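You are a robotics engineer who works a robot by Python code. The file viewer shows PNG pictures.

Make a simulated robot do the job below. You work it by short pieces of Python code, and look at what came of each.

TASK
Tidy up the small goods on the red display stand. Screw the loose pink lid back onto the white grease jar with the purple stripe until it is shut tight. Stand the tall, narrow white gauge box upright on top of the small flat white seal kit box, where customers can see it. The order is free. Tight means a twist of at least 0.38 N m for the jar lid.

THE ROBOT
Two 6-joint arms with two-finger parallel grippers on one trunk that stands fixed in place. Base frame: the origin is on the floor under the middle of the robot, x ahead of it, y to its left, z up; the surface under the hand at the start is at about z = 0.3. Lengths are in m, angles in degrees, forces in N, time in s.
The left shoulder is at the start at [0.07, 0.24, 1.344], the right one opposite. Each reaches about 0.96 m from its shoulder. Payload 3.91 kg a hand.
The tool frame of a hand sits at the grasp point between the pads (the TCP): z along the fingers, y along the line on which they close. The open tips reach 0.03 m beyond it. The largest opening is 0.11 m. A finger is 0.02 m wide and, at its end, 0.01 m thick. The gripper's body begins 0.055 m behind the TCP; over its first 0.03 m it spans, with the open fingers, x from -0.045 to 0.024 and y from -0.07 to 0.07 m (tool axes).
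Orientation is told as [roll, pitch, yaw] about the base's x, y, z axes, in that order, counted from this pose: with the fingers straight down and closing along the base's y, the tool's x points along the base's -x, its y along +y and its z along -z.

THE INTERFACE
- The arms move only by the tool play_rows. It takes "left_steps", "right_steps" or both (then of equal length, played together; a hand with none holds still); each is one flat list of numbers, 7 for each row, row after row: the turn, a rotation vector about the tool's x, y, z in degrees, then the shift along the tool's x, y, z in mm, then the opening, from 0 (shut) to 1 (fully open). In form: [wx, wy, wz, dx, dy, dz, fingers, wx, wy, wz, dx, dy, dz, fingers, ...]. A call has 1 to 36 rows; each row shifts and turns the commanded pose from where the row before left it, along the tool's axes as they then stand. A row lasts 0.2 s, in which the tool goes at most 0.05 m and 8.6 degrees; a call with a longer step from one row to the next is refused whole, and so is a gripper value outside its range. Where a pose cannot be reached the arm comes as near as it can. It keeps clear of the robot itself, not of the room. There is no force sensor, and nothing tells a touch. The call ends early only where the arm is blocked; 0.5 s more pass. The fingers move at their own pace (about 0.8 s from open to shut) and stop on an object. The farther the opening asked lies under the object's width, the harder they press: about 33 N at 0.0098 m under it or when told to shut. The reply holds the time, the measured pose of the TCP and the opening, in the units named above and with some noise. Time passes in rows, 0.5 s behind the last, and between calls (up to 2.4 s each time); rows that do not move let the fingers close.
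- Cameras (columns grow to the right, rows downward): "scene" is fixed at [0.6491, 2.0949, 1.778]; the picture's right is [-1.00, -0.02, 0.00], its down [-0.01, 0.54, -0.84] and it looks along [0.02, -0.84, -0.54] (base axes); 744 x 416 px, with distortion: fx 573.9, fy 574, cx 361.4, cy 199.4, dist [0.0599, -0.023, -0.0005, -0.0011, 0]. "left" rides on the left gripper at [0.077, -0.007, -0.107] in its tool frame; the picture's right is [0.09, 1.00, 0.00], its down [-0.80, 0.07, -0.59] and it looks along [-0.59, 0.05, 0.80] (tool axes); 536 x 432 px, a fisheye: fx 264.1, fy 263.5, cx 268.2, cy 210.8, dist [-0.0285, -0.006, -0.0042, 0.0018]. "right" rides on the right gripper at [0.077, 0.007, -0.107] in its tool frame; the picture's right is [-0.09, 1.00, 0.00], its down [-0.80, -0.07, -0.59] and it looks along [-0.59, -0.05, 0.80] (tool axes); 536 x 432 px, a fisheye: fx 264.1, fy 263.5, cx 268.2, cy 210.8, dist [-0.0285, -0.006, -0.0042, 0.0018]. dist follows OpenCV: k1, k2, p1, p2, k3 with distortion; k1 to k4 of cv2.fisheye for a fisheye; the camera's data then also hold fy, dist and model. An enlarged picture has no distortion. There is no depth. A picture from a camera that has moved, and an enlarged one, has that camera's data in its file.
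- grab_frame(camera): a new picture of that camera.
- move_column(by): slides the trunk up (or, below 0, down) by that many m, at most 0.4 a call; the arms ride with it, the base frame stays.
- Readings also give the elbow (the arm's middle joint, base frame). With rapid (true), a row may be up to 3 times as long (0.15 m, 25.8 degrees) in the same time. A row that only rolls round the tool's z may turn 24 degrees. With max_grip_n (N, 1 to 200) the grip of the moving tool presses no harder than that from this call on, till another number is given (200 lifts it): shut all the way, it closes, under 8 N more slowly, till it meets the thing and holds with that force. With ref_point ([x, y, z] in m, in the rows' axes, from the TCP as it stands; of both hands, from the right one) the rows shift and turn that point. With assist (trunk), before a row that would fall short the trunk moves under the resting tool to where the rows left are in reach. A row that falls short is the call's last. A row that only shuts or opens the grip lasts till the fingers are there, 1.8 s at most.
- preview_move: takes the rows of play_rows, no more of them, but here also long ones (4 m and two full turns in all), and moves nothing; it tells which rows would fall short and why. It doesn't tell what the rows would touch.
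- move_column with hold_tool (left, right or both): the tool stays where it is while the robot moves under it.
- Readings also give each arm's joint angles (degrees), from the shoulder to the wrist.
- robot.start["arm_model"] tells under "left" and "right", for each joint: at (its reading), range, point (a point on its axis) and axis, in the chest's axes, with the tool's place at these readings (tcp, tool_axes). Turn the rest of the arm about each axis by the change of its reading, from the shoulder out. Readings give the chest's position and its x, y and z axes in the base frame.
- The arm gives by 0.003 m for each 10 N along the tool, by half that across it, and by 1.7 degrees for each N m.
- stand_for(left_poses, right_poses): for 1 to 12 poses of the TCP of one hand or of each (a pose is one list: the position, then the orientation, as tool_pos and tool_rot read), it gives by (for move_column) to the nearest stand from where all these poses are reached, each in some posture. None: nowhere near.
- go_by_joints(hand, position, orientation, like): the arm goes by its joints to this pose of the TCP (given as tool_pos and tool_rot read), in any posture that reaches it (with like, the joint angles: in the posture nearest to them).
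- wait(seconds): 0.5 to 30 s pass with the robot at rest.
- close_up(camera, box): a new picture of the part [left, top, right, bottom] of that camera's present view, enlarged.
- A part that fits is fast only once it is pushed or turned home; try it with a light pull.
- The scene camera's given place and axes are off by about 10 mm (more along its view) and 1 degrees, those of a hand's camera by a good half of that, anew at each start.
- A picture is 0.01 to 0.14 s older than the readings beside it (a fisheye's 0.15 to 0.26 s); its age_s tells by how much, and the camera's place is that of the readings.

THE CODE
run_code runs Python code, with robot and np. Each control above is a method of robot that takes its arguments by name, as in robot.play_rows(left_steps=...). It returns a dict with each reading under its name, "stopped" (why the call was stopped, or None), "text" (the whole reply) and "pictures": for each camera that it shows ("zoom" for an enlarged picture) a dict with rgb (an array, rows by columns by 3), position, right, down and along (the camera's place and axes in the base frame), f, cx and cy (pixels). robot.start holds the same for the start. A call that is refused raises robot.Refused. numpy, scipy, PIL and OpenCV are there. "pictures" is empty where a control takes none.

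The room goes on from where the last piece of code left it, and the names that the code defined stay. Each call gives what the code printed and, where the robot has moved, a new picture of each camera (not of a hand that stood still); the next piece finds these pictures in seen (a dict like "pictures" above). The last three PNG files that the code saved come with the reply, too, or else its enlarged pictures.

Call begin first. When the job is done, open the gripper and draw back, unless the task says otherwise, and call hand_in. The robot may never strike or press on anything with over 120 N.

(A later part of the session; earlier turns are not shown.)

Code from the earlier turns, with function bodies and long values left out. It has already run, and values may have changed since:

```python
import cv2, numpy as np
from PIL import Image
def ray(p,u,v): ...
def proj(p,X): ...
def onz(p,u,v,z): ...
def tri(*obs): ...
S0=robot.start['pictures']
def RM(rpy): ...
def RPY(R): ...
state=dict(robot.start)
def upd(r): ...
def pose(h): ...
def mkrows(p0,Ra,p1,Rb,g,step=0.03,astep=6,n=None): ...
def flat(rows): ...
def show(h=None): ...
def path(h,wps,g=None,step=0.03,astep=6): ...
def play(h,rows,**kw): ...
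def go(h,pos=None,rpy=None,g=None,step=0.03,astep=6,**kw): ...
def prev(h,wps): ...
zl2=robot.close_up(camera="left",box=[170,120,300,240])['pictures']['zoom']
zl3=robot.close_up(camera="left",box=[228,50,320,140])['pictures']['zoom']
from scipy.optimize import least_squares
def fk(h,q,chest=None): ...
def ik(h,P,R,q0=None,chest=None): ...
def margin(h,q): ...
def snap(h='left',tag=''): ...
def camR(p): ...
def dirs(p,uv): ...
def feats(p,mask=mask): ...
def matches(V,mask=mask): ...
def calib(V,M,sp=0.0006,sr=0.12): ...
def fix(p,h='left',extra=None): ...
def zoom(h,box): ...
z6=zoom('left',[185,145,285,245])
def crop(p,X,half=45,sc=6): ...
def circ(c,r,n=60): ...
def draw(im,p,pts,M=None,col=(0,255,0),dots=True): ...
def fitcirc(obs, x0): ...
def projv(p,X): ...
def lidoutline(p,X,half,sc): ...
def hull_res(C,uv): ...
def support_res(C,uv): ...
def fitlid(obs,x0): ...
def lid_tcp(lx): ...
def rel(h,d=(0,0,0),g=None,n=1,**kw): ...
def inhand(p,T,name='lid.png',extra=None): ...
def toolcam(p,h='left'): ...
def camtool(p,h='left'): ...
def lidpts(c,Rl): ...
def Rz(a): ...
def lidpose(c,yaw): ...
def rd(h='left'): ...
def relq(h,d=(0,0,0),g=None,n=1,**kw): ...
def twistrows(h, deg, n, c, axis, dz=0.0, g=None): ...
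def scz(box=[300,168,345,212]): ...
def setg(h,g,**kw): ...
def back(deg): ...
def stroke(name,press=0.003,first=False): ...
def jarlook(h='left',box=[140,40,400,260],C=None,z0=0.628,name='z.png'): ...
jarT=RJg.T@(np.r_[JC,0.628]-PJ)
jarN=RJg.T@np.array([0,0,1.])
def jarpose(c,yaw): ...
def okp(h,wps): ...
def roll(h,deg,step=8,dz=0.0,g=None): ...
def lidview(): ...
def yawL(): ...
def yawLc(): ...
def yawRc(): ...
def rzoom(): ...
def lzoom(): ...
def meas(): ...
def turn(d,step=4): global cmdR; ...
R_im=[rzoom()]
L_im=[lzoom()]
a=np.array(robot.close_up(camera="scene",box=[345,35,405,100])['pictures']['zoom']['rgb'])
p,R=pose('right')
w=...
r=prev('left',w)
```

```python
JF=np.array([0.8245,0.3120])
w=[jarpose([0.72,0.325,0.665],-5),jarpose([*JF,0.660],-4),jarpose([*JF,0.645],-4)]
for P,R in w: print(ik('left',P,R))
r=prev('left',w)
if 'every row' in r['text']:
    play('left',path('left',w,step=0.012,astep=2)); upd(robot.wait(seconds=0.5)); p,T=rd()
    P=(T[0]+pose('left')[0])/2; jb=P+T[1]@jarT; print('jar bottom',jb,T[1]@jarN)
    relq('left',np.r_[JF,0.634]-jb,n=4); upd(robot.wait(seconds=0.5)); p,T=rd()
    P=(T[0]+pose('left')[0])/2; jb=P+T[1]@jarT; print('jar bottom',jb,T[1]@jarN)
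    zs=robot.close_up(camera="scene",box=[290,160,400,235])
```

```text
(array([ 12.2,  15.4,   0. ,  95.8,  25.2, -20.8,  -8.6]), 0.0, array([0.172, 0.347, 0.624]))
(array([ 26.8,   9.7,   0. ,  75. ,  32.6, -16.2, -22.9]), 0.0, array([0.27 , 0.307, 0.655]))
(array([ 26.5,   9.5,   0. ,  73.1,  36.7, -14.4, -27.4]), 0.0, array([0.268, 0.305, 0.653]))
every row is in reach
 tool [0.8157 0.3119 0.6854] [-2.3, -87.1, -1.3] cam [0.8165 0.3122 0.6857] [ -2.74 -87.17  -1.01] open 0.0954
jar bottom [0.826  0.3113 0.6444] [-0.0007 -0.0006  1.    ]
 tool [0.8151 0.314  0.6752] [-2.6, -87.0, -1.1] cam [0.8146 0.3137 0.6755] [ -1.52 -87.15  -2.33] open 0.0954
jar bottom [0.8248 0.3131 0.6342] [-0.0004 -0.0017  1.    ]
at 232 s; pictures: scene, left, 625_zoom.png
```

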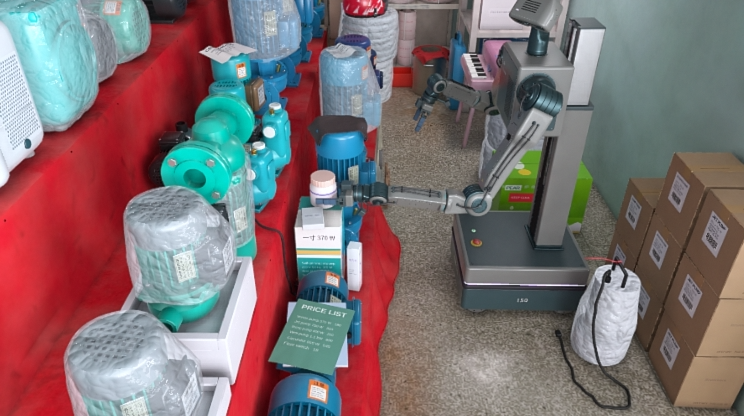

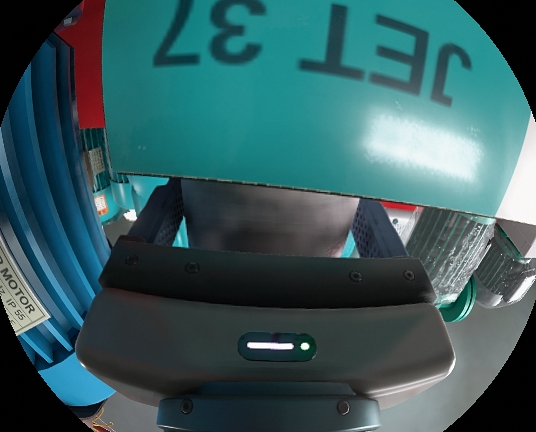

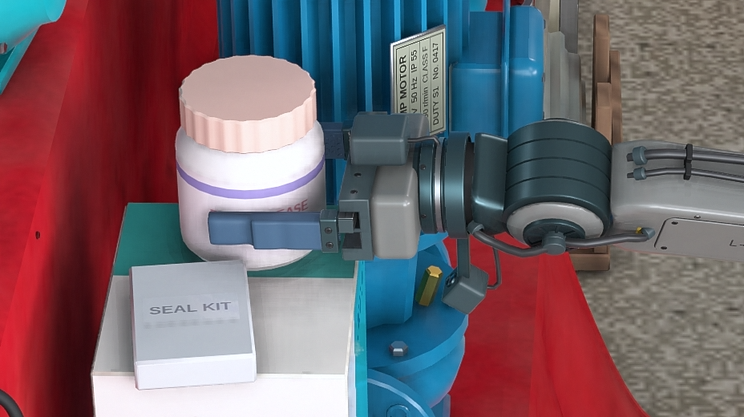

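```python
relq('left',(0,-0.0005,-0.004),n=3); rd()
relq('left',(0,0,-0.003),n=3); upd(robot.wait(seconds=0.5)); rd()
setg('left',1.0); upd(robot.wait(seconds=0.5)); rd()
a=np.array(robot.close_up(camera="scene",box=[290,160,400,235])['pictures']['zoom']['rgb'])
p,R=pose('left'); ah2=np.r_[R[:2,2]/np.linalg.norm(R[:2,2]),0]
relq('left',-0.07*ah2+[0,0,0.005],n=9); relq('left',-0.08*ah2+[0,0.02,0.03],n=5); show('left')
b=np.array(robot.close_up(camera="scene",box=[290,160,400,235])['pictures']['zoom']['rgb'])
Image.fromarray(np.hstack([a,b])).save('sc.png')
```

```text
tool [0.8169 0.3131 0.6715] [-2.9, -87.2, -0.9] cam [0.8145 0.314  0.6712] [ -1.94 -87.12  -1.91] open 0.0954
 tool [0.8141 0.3136 0.6692] [-2.5, -87.2, -1.2] cam [0.8144 0.3121 0.6685] [ -2.55 -87.28  -1.24] open 0.0954
 tool [0.815  0.3122 0.668 ] [-2.2, -87.4, -1.5] cam [0.8143 0.3146 0.6685] [ -1.9  -87.23  -1.97] open 0.1098
left [0.6664 0.3416 0.702 ] [-3.0, -87.1, -0.8] open 0.1098 J [5.5, 19.3, 0.0, 103.2, 17.9, -20.6, 2.4] elb [0.126, 0.3746, 0.6191]
at 240 s; pictures: scene, left, sc.png
```

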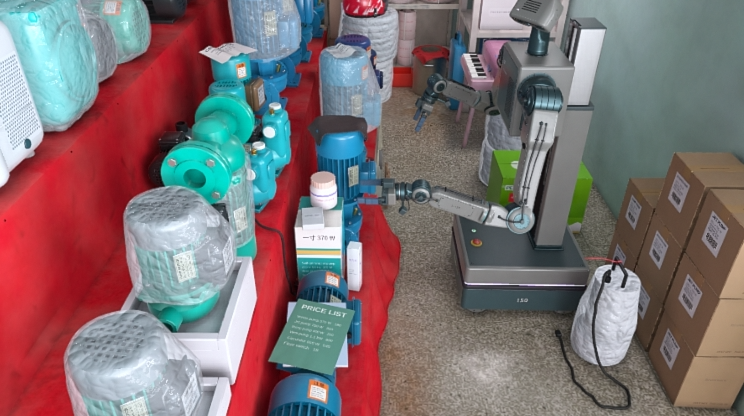

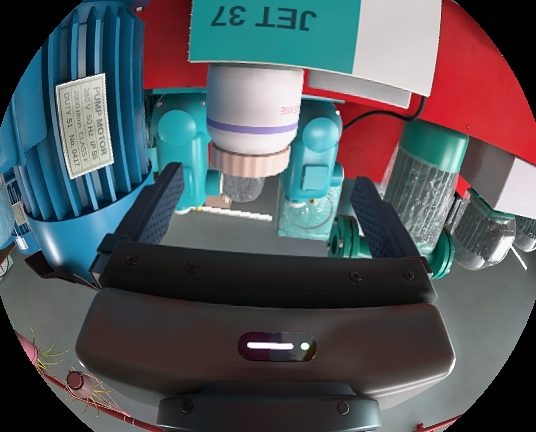

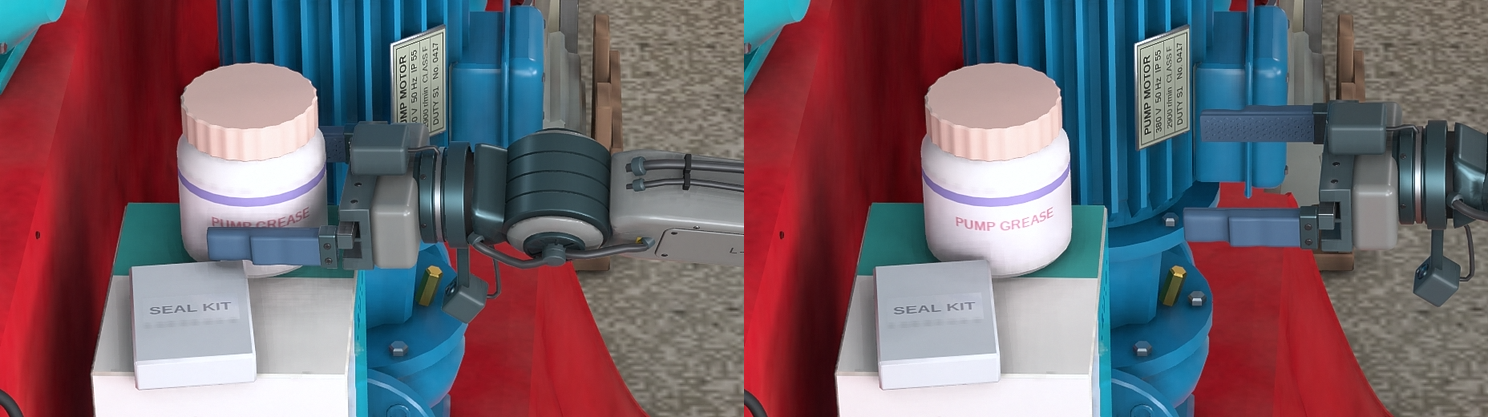

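```python
oG=[0,-58,-12.5]; RG=RM(oG); aG=RG[:,2]
print(ik('left',[0.70,0.397,0.455],oG),ik('left',[0.845,0.427,0.80],[0,-58,8]))
w=[([0.60,0.42,0.66],[0,-45,-12.5])]
play('left',path('left',w,step=0.02,astep=5)); upd(robot.wait(seconds=0.5))
g1=zoom('left',[190,0,350,160])
w=[([0.61,0.417,0.52],oG)]
r=prev('left',w)
if 'every row' in r['text']:
    play('left',path('left',w,step=0.02,astep=5)); upd(robot.wait(seconds=0.5)); show('left')
    g2=zoom('left',[170,20,370,240])
    Image.fromarray(np.hstack([g1['rgb'],g2['rgb']])).save('g.png')
```

```text
(array([ 16.5,  19. ,   0. ,  61.7,  57.9, -29.4, -47.3]), 0.0, array([0.197, 0.371, 0.639])) (array([ 45.9,  18. ,   0. ,  71.5,  12.6, -60.2,   1.7]), 0.0, array([0.361, 0.364, 0.748]))
every row is in reach
left [0.6098 0.4167 0.5199] [0.6, -58.0, -12.6] open 0.1098 J [0.2, 28.6, 0.0, 88.8, 48.2, -33.2, -23.6] elb [0.0918, 0.4376, 0.6438]
at 245 s; pictures: scene, left, g.png
```

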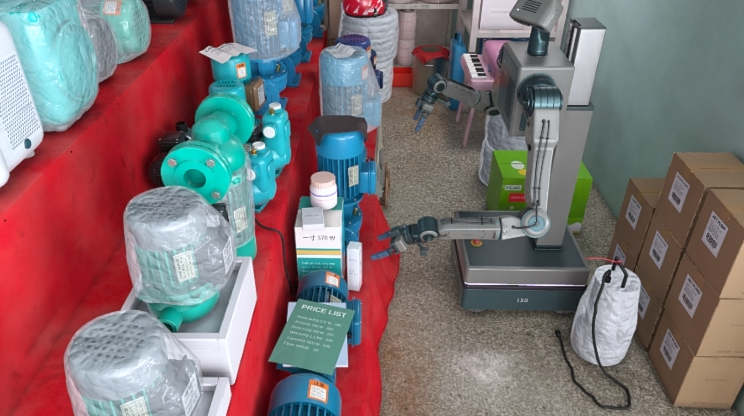

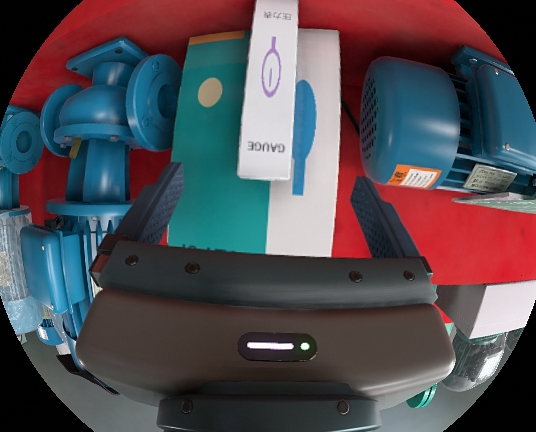

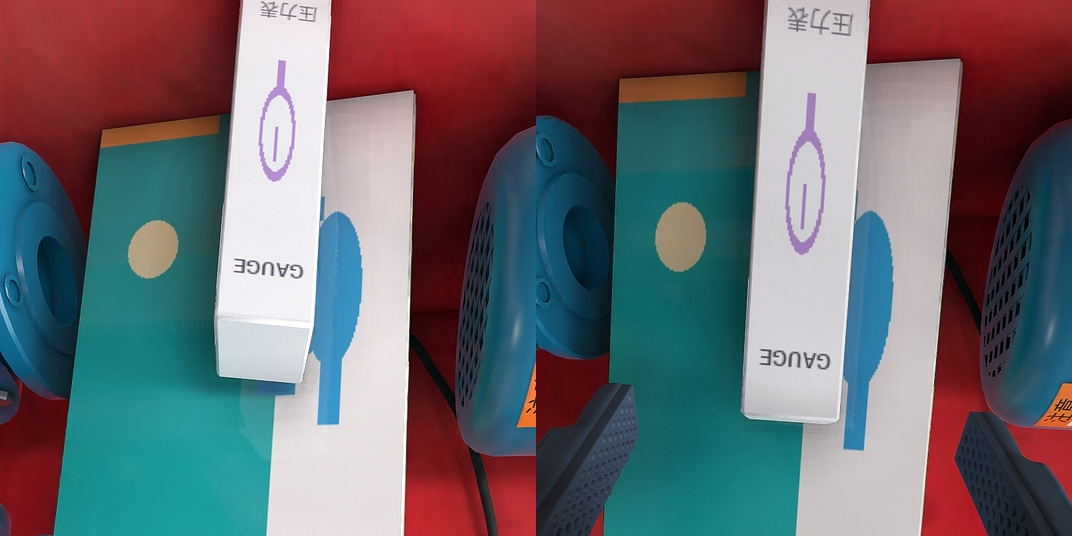

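```python
zb=fix(zl3)
def boxc(x):
    cx,cy,yaw,a,b,z0,z1=x; R=Rz(yaw); c=np.array([cx,cy,0])
    return {k:c+R@np.array([sx*a/2,sy*b/2,0])+[0,0,z] for k,(sx,sy,z) in dict(tfr=(-1,-1,z1),tfl=(-1,1,z1),tbr=(1,-1,z1),tbl=(1,1,z1),bfr=(-1,-1,z0),bfl=(-1,1,z0)).items()}
ob=[(g1,'tfr',(216,318)),(g1,'tfl',(314,325)),(g1,'tbr',(217,376)),(g1,'tbl',(304,383)),
    (g2,'tfr',(741-536,416)),(g2,'tfl',(841-536,421)),
    (z6,'tfr',(622-536,389)),(z6,'tfl',(783-536,366)),(z6,'tbr',(674-536,508)),(z6,'tbl',(829-536,488)),(z6,'bfr',(741-536,67)),(z6,'bfl',(850-536,48)),
    (zb,'tbr',(111,381)),(zb,'tfr',(135,277)),(zb,'tfl',(234,309)),(zb,'tbl',(206,410)),(zb,'bfr',(164,208)),(zb,'bfl',(238,232))]
def f(x):
    B=boxc(x); return np.concatenate([(proj(p,B[k])-uv)/p['f']*np.linalg.norm(B[k]-p['position'])*1000 for p,k,uv in ob])
s=least_squares(f,[0.71,0.396,-12.5,0.045,0.044,0.303,0.5],x_scale=[.001,.001,1,.001,.001,.001,.001]); GB=s.x; print(GB,np.abs(s.fun).max(),s.fun.std())
c=fix(zl2)
SK=np.array([onz(c,*q,0.650) for q in [(275,291),(295,415),(502,407),(502,283)]]); print(SK,SK.mean(0))
```

```text
[  0.7089   0.3945 -12.1402   0.0439   0.0443   0.303    0.5007] 2.096868728077586 1.0891760623516948
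[[0.823  0.3673 0.65  ]
 [0.8976 0.378  0.65  ]
 [0.8829 0.4857 0.65  ]
 [0.8092 0.4756 0.65  ]] [0.8532 0.4267 0.65  ]
at 245 s; pictures: none, as the robot has not moved
```

```python
oG=[0,-58,GB[2]]; RG=RM(oG); aG=RG[:,2]; hG=np.r_[aG[:2]/np.linalg.norm(aG[:2]),0]
GG=np.r_[GB[:2],0.452]-0.004*hG
go('left',GG-0.065*hG+[0,0,0.01],RG,g=0.66,step=0.012)
go('left',GG,RG,step=0.008); upd(robot.wait(seconds=0.5)); p,T=rd(); print(GG)
zs=robot.close_up(camera="scene",box=[320,215,420,300])
```

```text
left [0.6419 0.4077 0.4615] [-0.4, -57.9, -11.9] open 0.0728 J [6.4, 22.7, 0.0, 74.8, 55.2, -29.5, -38.6] elb [0.1322, 0.3996, 0.6324]
left [0.705  0.3959 0.4521] [-0.3, -57.9, -11.9] open 0.0728 J [16.7, 18.5, 0.0, 61.7, 56.7, -29.2, -46.3] elb [0.2031, 0.3702, 0.6374]
 tool [0.7051 0.3957 0.4523] [-0.3, -57.9, -11.9] cam [0.7048 0.3953 0.4532] [ -0.22 -57.91 -11.93] open 0.0728
[0.705  0.3954 0.452 ]
at 250 s; pictures: scene, left, 652_zoom.png
```

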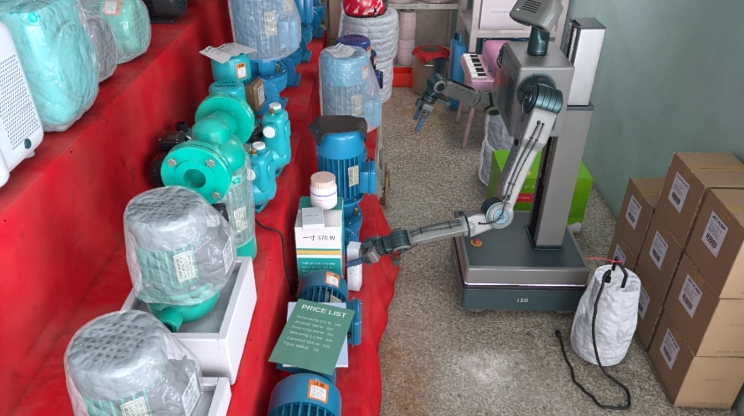

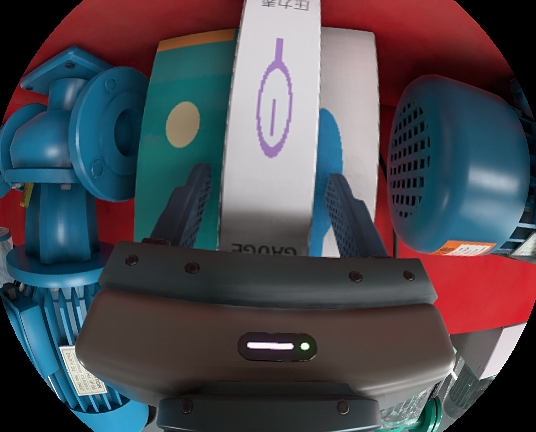

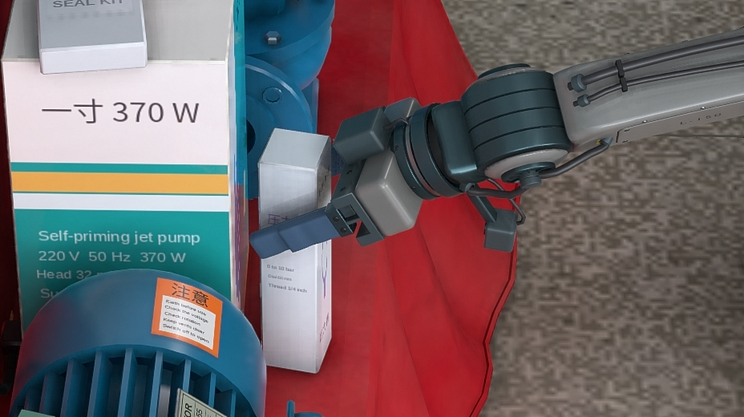

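```python
setg('left',0.0,max_grip_n=15); upd(robot.wait(seconds=1.0)); p0,TB=rd(); PB=(TB[0]+pose('left')[0])/2; RB=TB[1]
boxT=RB.T@(np.r_[GB[:2],GB[5]]-PB); print(boxT); boxT[1]=0; boxN=RB.T@np.array([0,0,1.])
relq('left',(-0.003,0,0.015),n=4); relq('left',(-0.04,0.008,0.05),n=6); upd(robot.wait(seconds=0.5)); p1,_=rd()
Image.fromarray(np.hstack([p0['rgb'],p1['rgb']])).save('g.png')
```

```text
tool [0.7057 0.3952 0.4534] [-0.1, -58.0, -12.2] cam [0.7047 0.3947 0.4533] [ -0.03 -57.99 -12.1 ] open 0.0444
[0.1255 0.0004 0.0828]
 tool [0.662  0.4032 0.5175] [-0.2, -58.2, -12.1] cam [0.6618 0.4036 0.517 ] [ -0.19 -58.   -12.02] open 0.0444
at 257 s; pictures: scene, left, g.png
```

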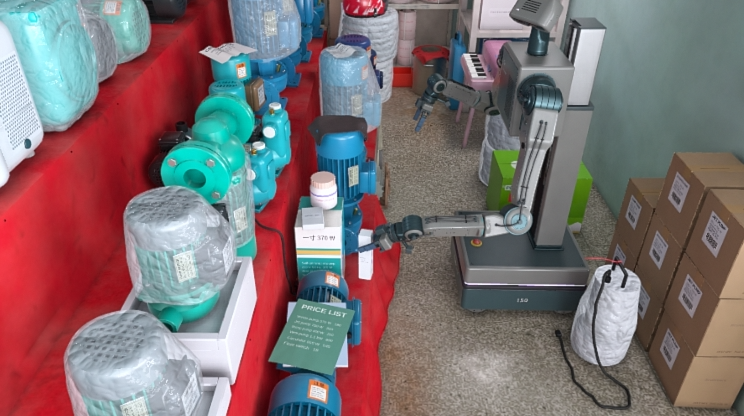

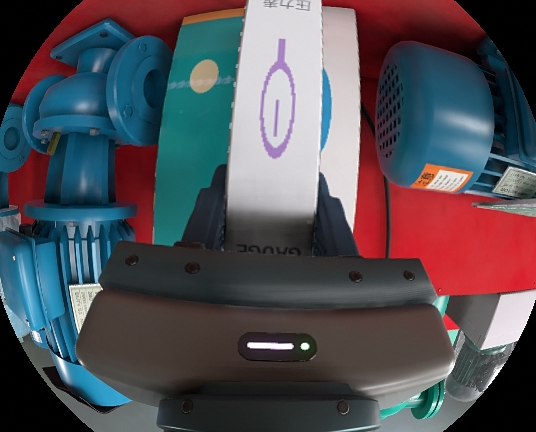

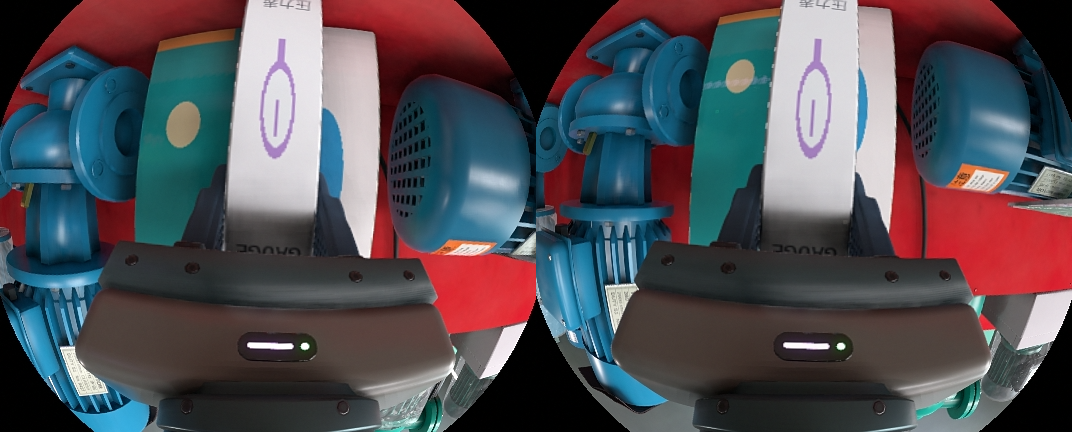

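```python
def boxpose(c,yaw):
    R=Rz(yaw-GB[2])@RB; return np.array(c)-R@boxT,R
SC=np.array([0.8532,0.4260])
w=[boxpose([0.665,0.415,0.55],-6),boxpose([0.68,0.425,0.69],4),boxpose([*SC,0.69],6),boxpose([*SC,0.672],6)]
r=prev('left',w)
if 'every row' in r['text']:
    play('left',path('left',w,step=0.018,astep=3)); upd(robot.wait(seconds=0.5)); p,T=rd()
    P=(T[0]+pose('left')[0])/2; bb=P+T[1]@boxT; print('box bottom',bb,T[1]@boxN)
    relq('left',np.r_[SC,0.658]-bb,n=4); upd(robot.wait(seconds=0.5)); p,T=rd()
    P=(T[0]+pose('left')[0])/2; bb=P+T[1]@boxT; print('box bottom',bb,T[1]@boxN)
    zs=robot.close_up(camera="scene",box=[270,135,370,240])
```

```text
every row is in reach
 tool [0.8503 0.4261 0.8238] [0.5, -57.9, 5.5] cam [0.8511 0.4278 0.8246] [  0.57 -57.72   5.43] open 0.0444
box bottom [0.8536 0.4281 0.6739] [ 0.0053 -0.005   1.    ]
 tool [0.8491 0.4238 0.806 ] [0.5, -57.9, 5.5] cam [0.8493 0.4257 0.8079] [  0.45 -57.81   5.61] open 0.0444
box bottom [0.8523 0.4257 0.6566] [ 0.0036 -0.004   1.    ]
at 267 s; pictures: scene, left, 669_zoom.png
```

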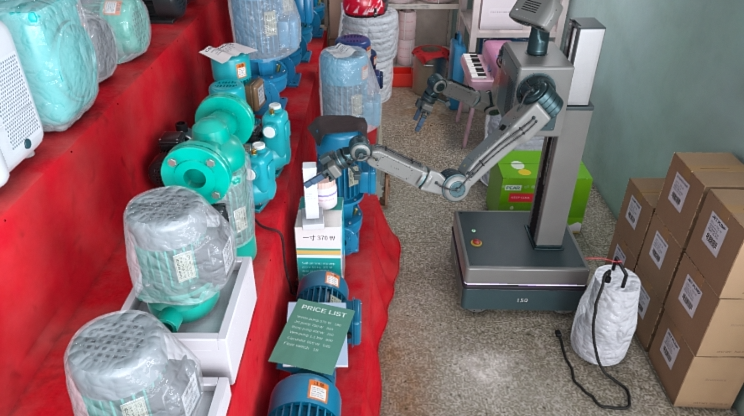

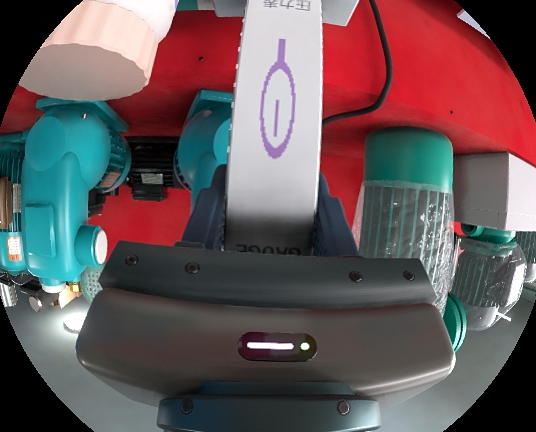

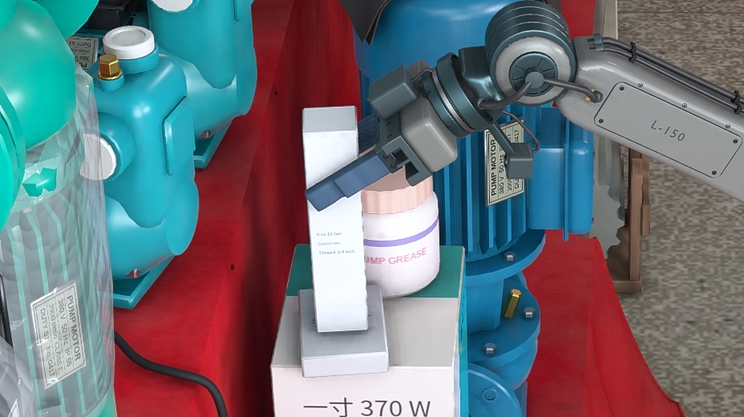

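```python
def sz(): return np.array(robot.close_up(camera="scene",box=[292,195,337,235])['pictures']['zoom']['rgb'])[:,200:540]
ims=[sz()]
for d in (0.003,0.002,0.0015,0.0015):
    relq('left',(0,0,-d),n=2); upd(robot.wait(seconds=0.6)); p,T=rd(); ims.append(sz())
    print('   bottom',((T[0]+pose('left')[0])/2+T[1]@boxT),state['left_joint angles'])
Image.fromarray(np.hstack(ims)).save('sc.png')
```

```text
tool [0.8489 0.4242 0.8055] [0.5, -57.9, 5.6] cam [0.8481 0.4248 0.8045] [  0.44 -57.85   5.66] open 0.0444
   bottom [0.8517 0.4255 0.6547] [46.3, 18.0, 0.0, 72.3, 14.2, -61.2, -0.3]
 tool [0.8493 0.425  0.8052] [0.1, -58.1, 6.1] cam [0.8493 0.4254 0.8044] [  0.07 -58.08   6.  ] open 0.0444
   bottom [0.8532 0.4257 0.6545] [46.1, 18.2, 0.0, 72.4, 14.5, -61.0, -0.2]
 tool [0.8473 0.4224 0.8047] [0.2, -58.2, 5.9] cam [0.8473 0.4236 0.805 ] [  0.17 -58.26   5.88] open 0.0444
   bottom [0.8517 0.4237 0.6545] [46.1, 18.1, 0.0, 72.4, 14.4, -60.8, -0.2]
 tool [0.8475 0.4224 0.8047] [0.3, -58.0, 5.9] cam [0.8475 0.4236 0.8049] [  0.17 -58.2    5.89] open 0.0444
   bottom [0.8517 0.4237 0.6545] [46.1, 18.1, 0.0, 72.2, 14.4, -60.8, -0.2]
at 272 s; pictures: scene, sc.png
```

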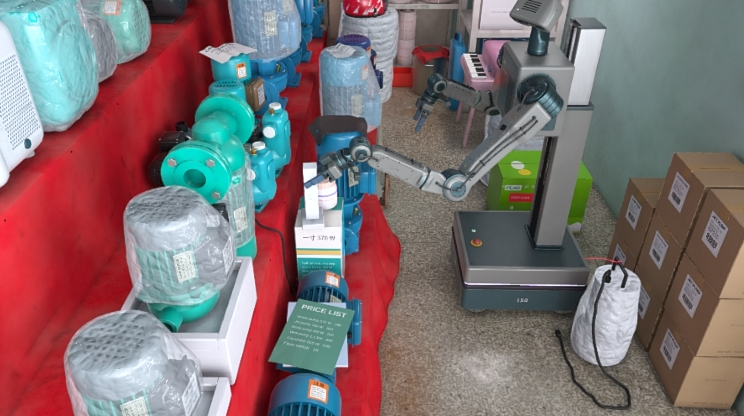

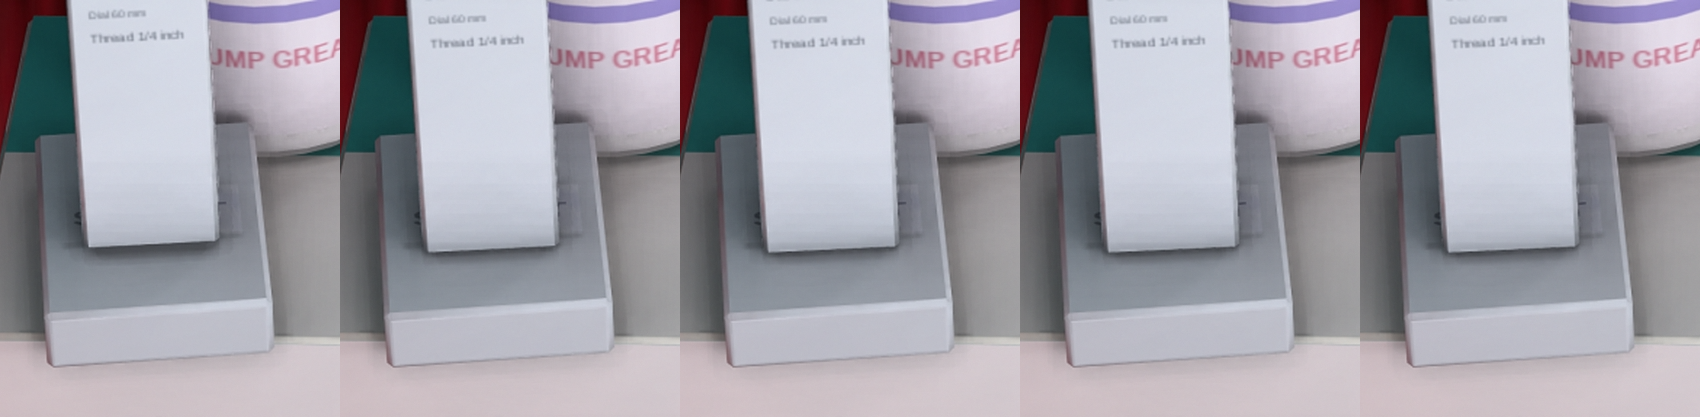

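```python
relq('left',(0,0,0.0045),n=3); upd(robot.wait(seconds=0.6)); rd()
play('left',[[0,0,0,0,0,0,g] for g in (0.45,0.45,0.5,0.55,0.6,0.66,0.7)]); upd(robot.wait(seconds=0.8)); rd()
a=np.array(robot.close_up(camera="scene",box=[270,135,370,240])['pictures']['zoom']['rgb'])
p,R=pose('left'); hb=np.r_[R[:2,2]/np.linalg.norm(R[:2,2]),0]
relq('left',-0.07*hb+[0,0,0.01],n=8); relq('left',-0.10*hb+[0,0,0.02],n=5,g=1.0); upd(robot.wait(seconds=1.0)); show('left')
b=np.array(robot.close_up(camera="scene",box=[270,135,370,240])['pictures']['zoom']['rgb'])
Image.fromarray(np.hstack([a,b])).save('sc.png')
```

```text
tool [0.8476 0.4225 0.8049] [0.1, -58.0, 5.9] cam [0.8487 0.4247 0.8058] [  0.01 -58.01   6.  ] open 0.0444
 tool [0.8481 0.4251 0.8046] [0.4, -57.7, 5.7] cam [0.8489 0.4239 0.8049] [  0.39 -57.76   5.64] open 0.0774
left [0.6795 0.406  0.833 ] [0.4, -58.2, 5.7] open 0.1101 J [27.4, 29.1, 0.0, 110.2, 20.1, -78.1, 14.0] elb [0.2546, 0.4397, 0.6969]
at 282 s; pictures: scene, left, sc.png
```

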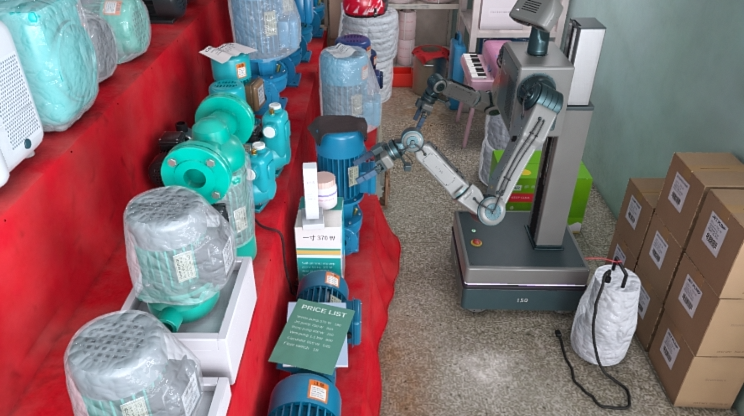

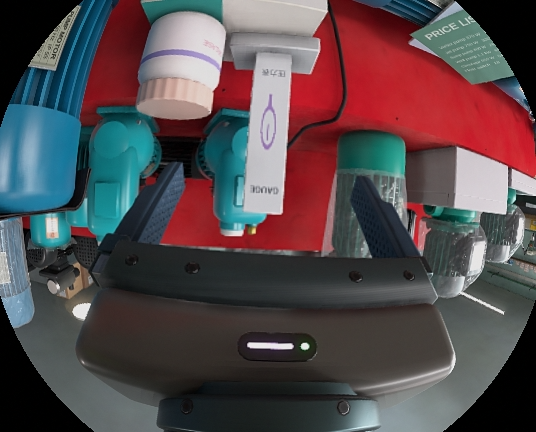

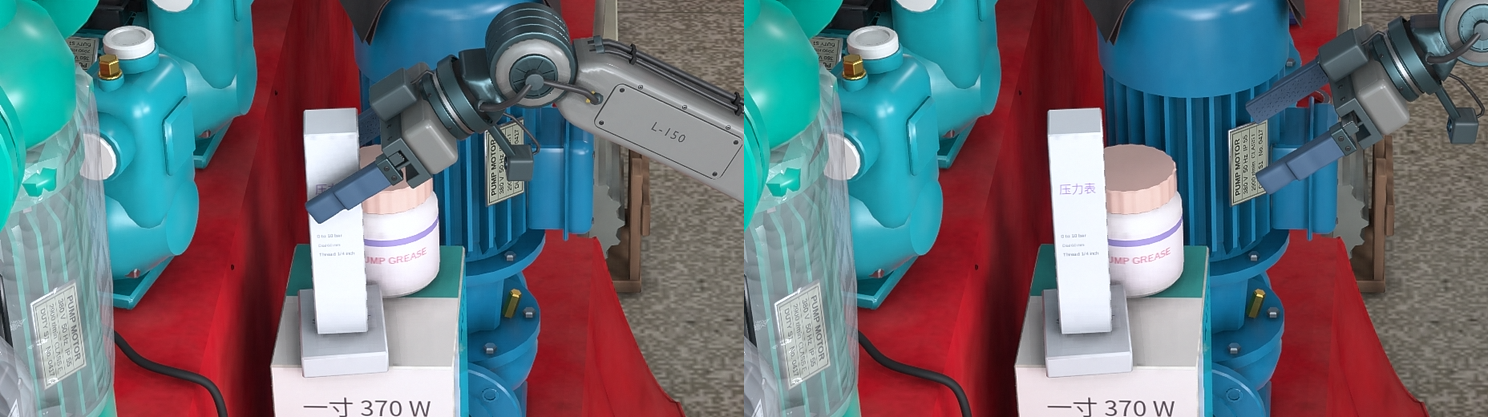

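```python
go('left',[0.58,0.42,0.76],[0,-55,0],step=0.02)
upd(robot.move_column(by=0.05)); upd(robot.wait(seconds=3)); show()
z=robot.close_up(camera='left',box=[160,30,360,230])['pictures']['zoom']
Image.fromarray(np.array(z['rgb'])[::-1,::-1]).resize((900,900),Image.BICUBIC).save('final.png')
now=np.array(robot.grab_frame(camera='scene')['pictures']['scene']['rgb']).astype(float); st=np.array(S0['scene']['rgb']).astype(float)
d=np.abs(cv2.GaussianBlur(now,(0,0),1)*st.mean()/now.mean()-cv2.GaussianBlur(st,(0,0),1)).max(2)
Image.fromarray(np.clip(d*4,0,255).astype(np.uint8)).resize((1488,832)).save('diff.png')
```

```text
left [0.5804 0.4188 0.7605] [-0.5, -54.9, 0.4] open 0.1101 J [5.3, 47.4, 0.0, 120.7, 32.0, -64.2, 24.8] elb [0.1131, 0.5411, 0.7319]
left [0.5792 0.4195 0.8118] [-0.4, -55.0, 0.4] open 0.1101 J [5.4, 47.8, 0.0, 120.9, 32.2, -64.4, 25.1] elb [0.1158, 0.543, 0.7819]
right [ 0.4378 -0.3587  0.7117] [0.1, -22.3, 0.4] open 0.1095 J [-3.4, 39.4, 0.0, 131.2, 35.5, -97.6, 24.7] elb [0.0713, -0.4983, 0.7341]
at 288 s; pictures: scene, right, left, final.png, diff.png
```

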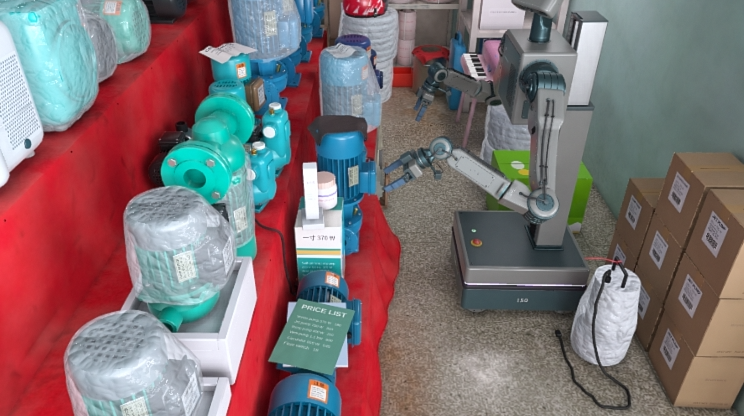

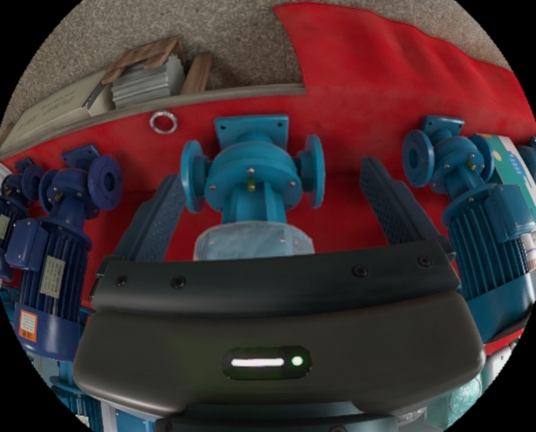

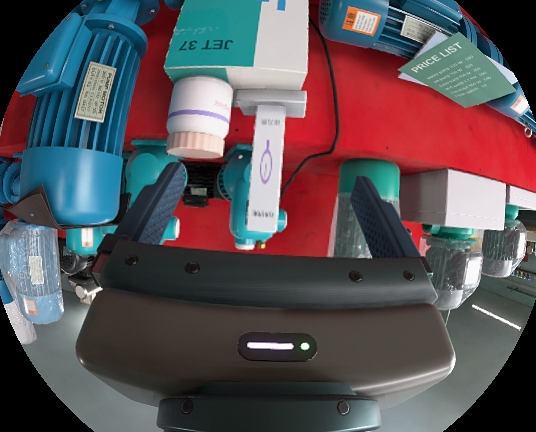

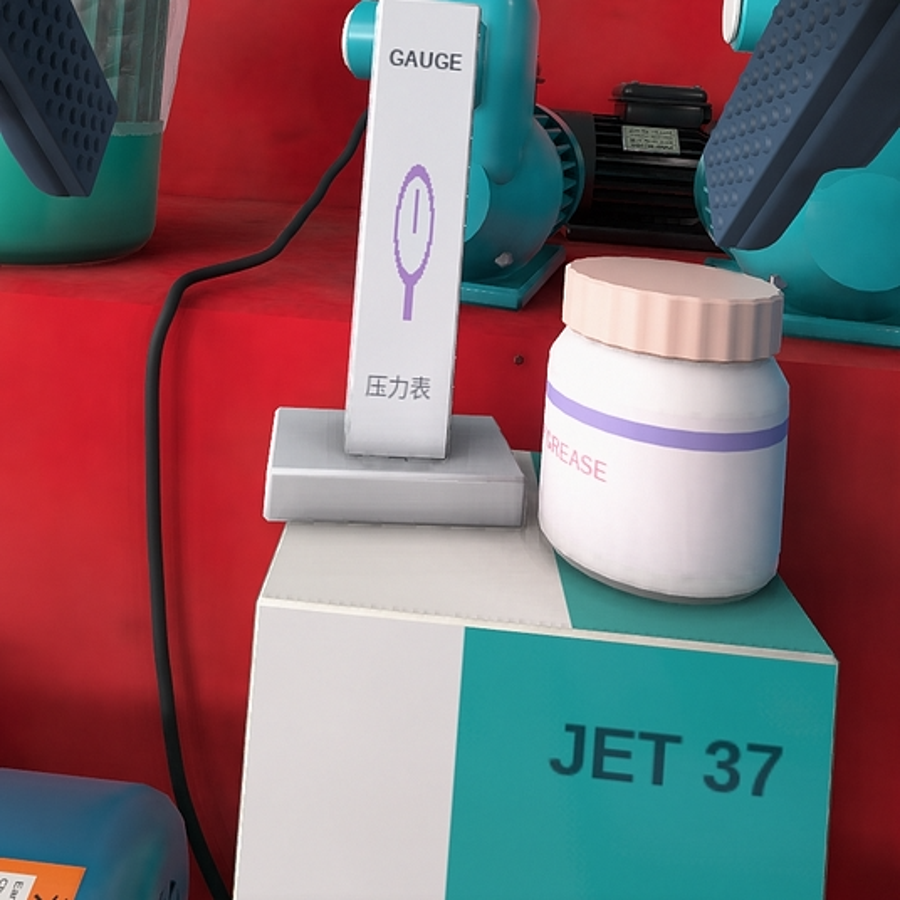

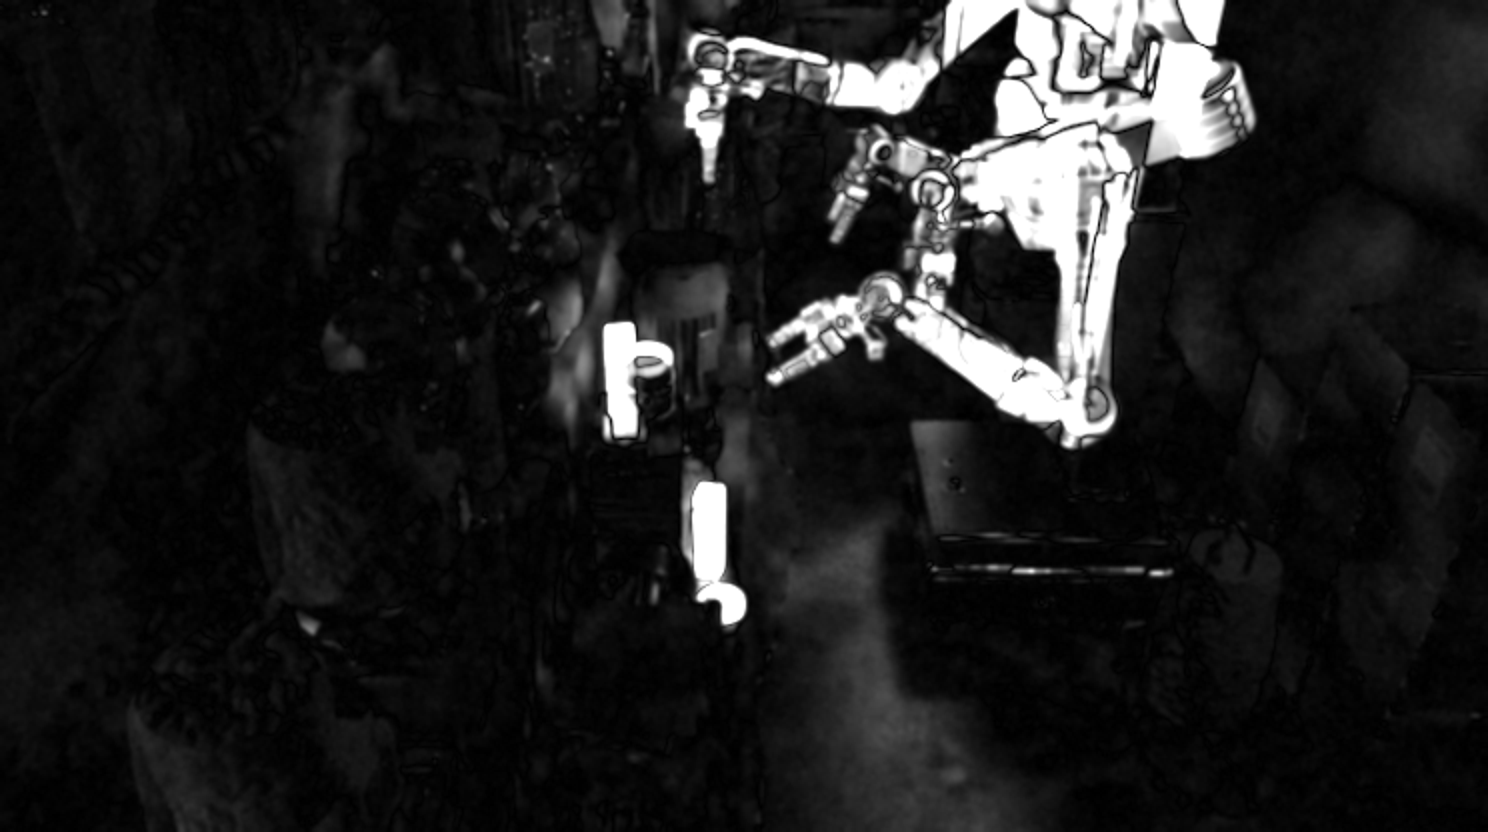

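Request:
hand_in()

```text
Handed in.
```

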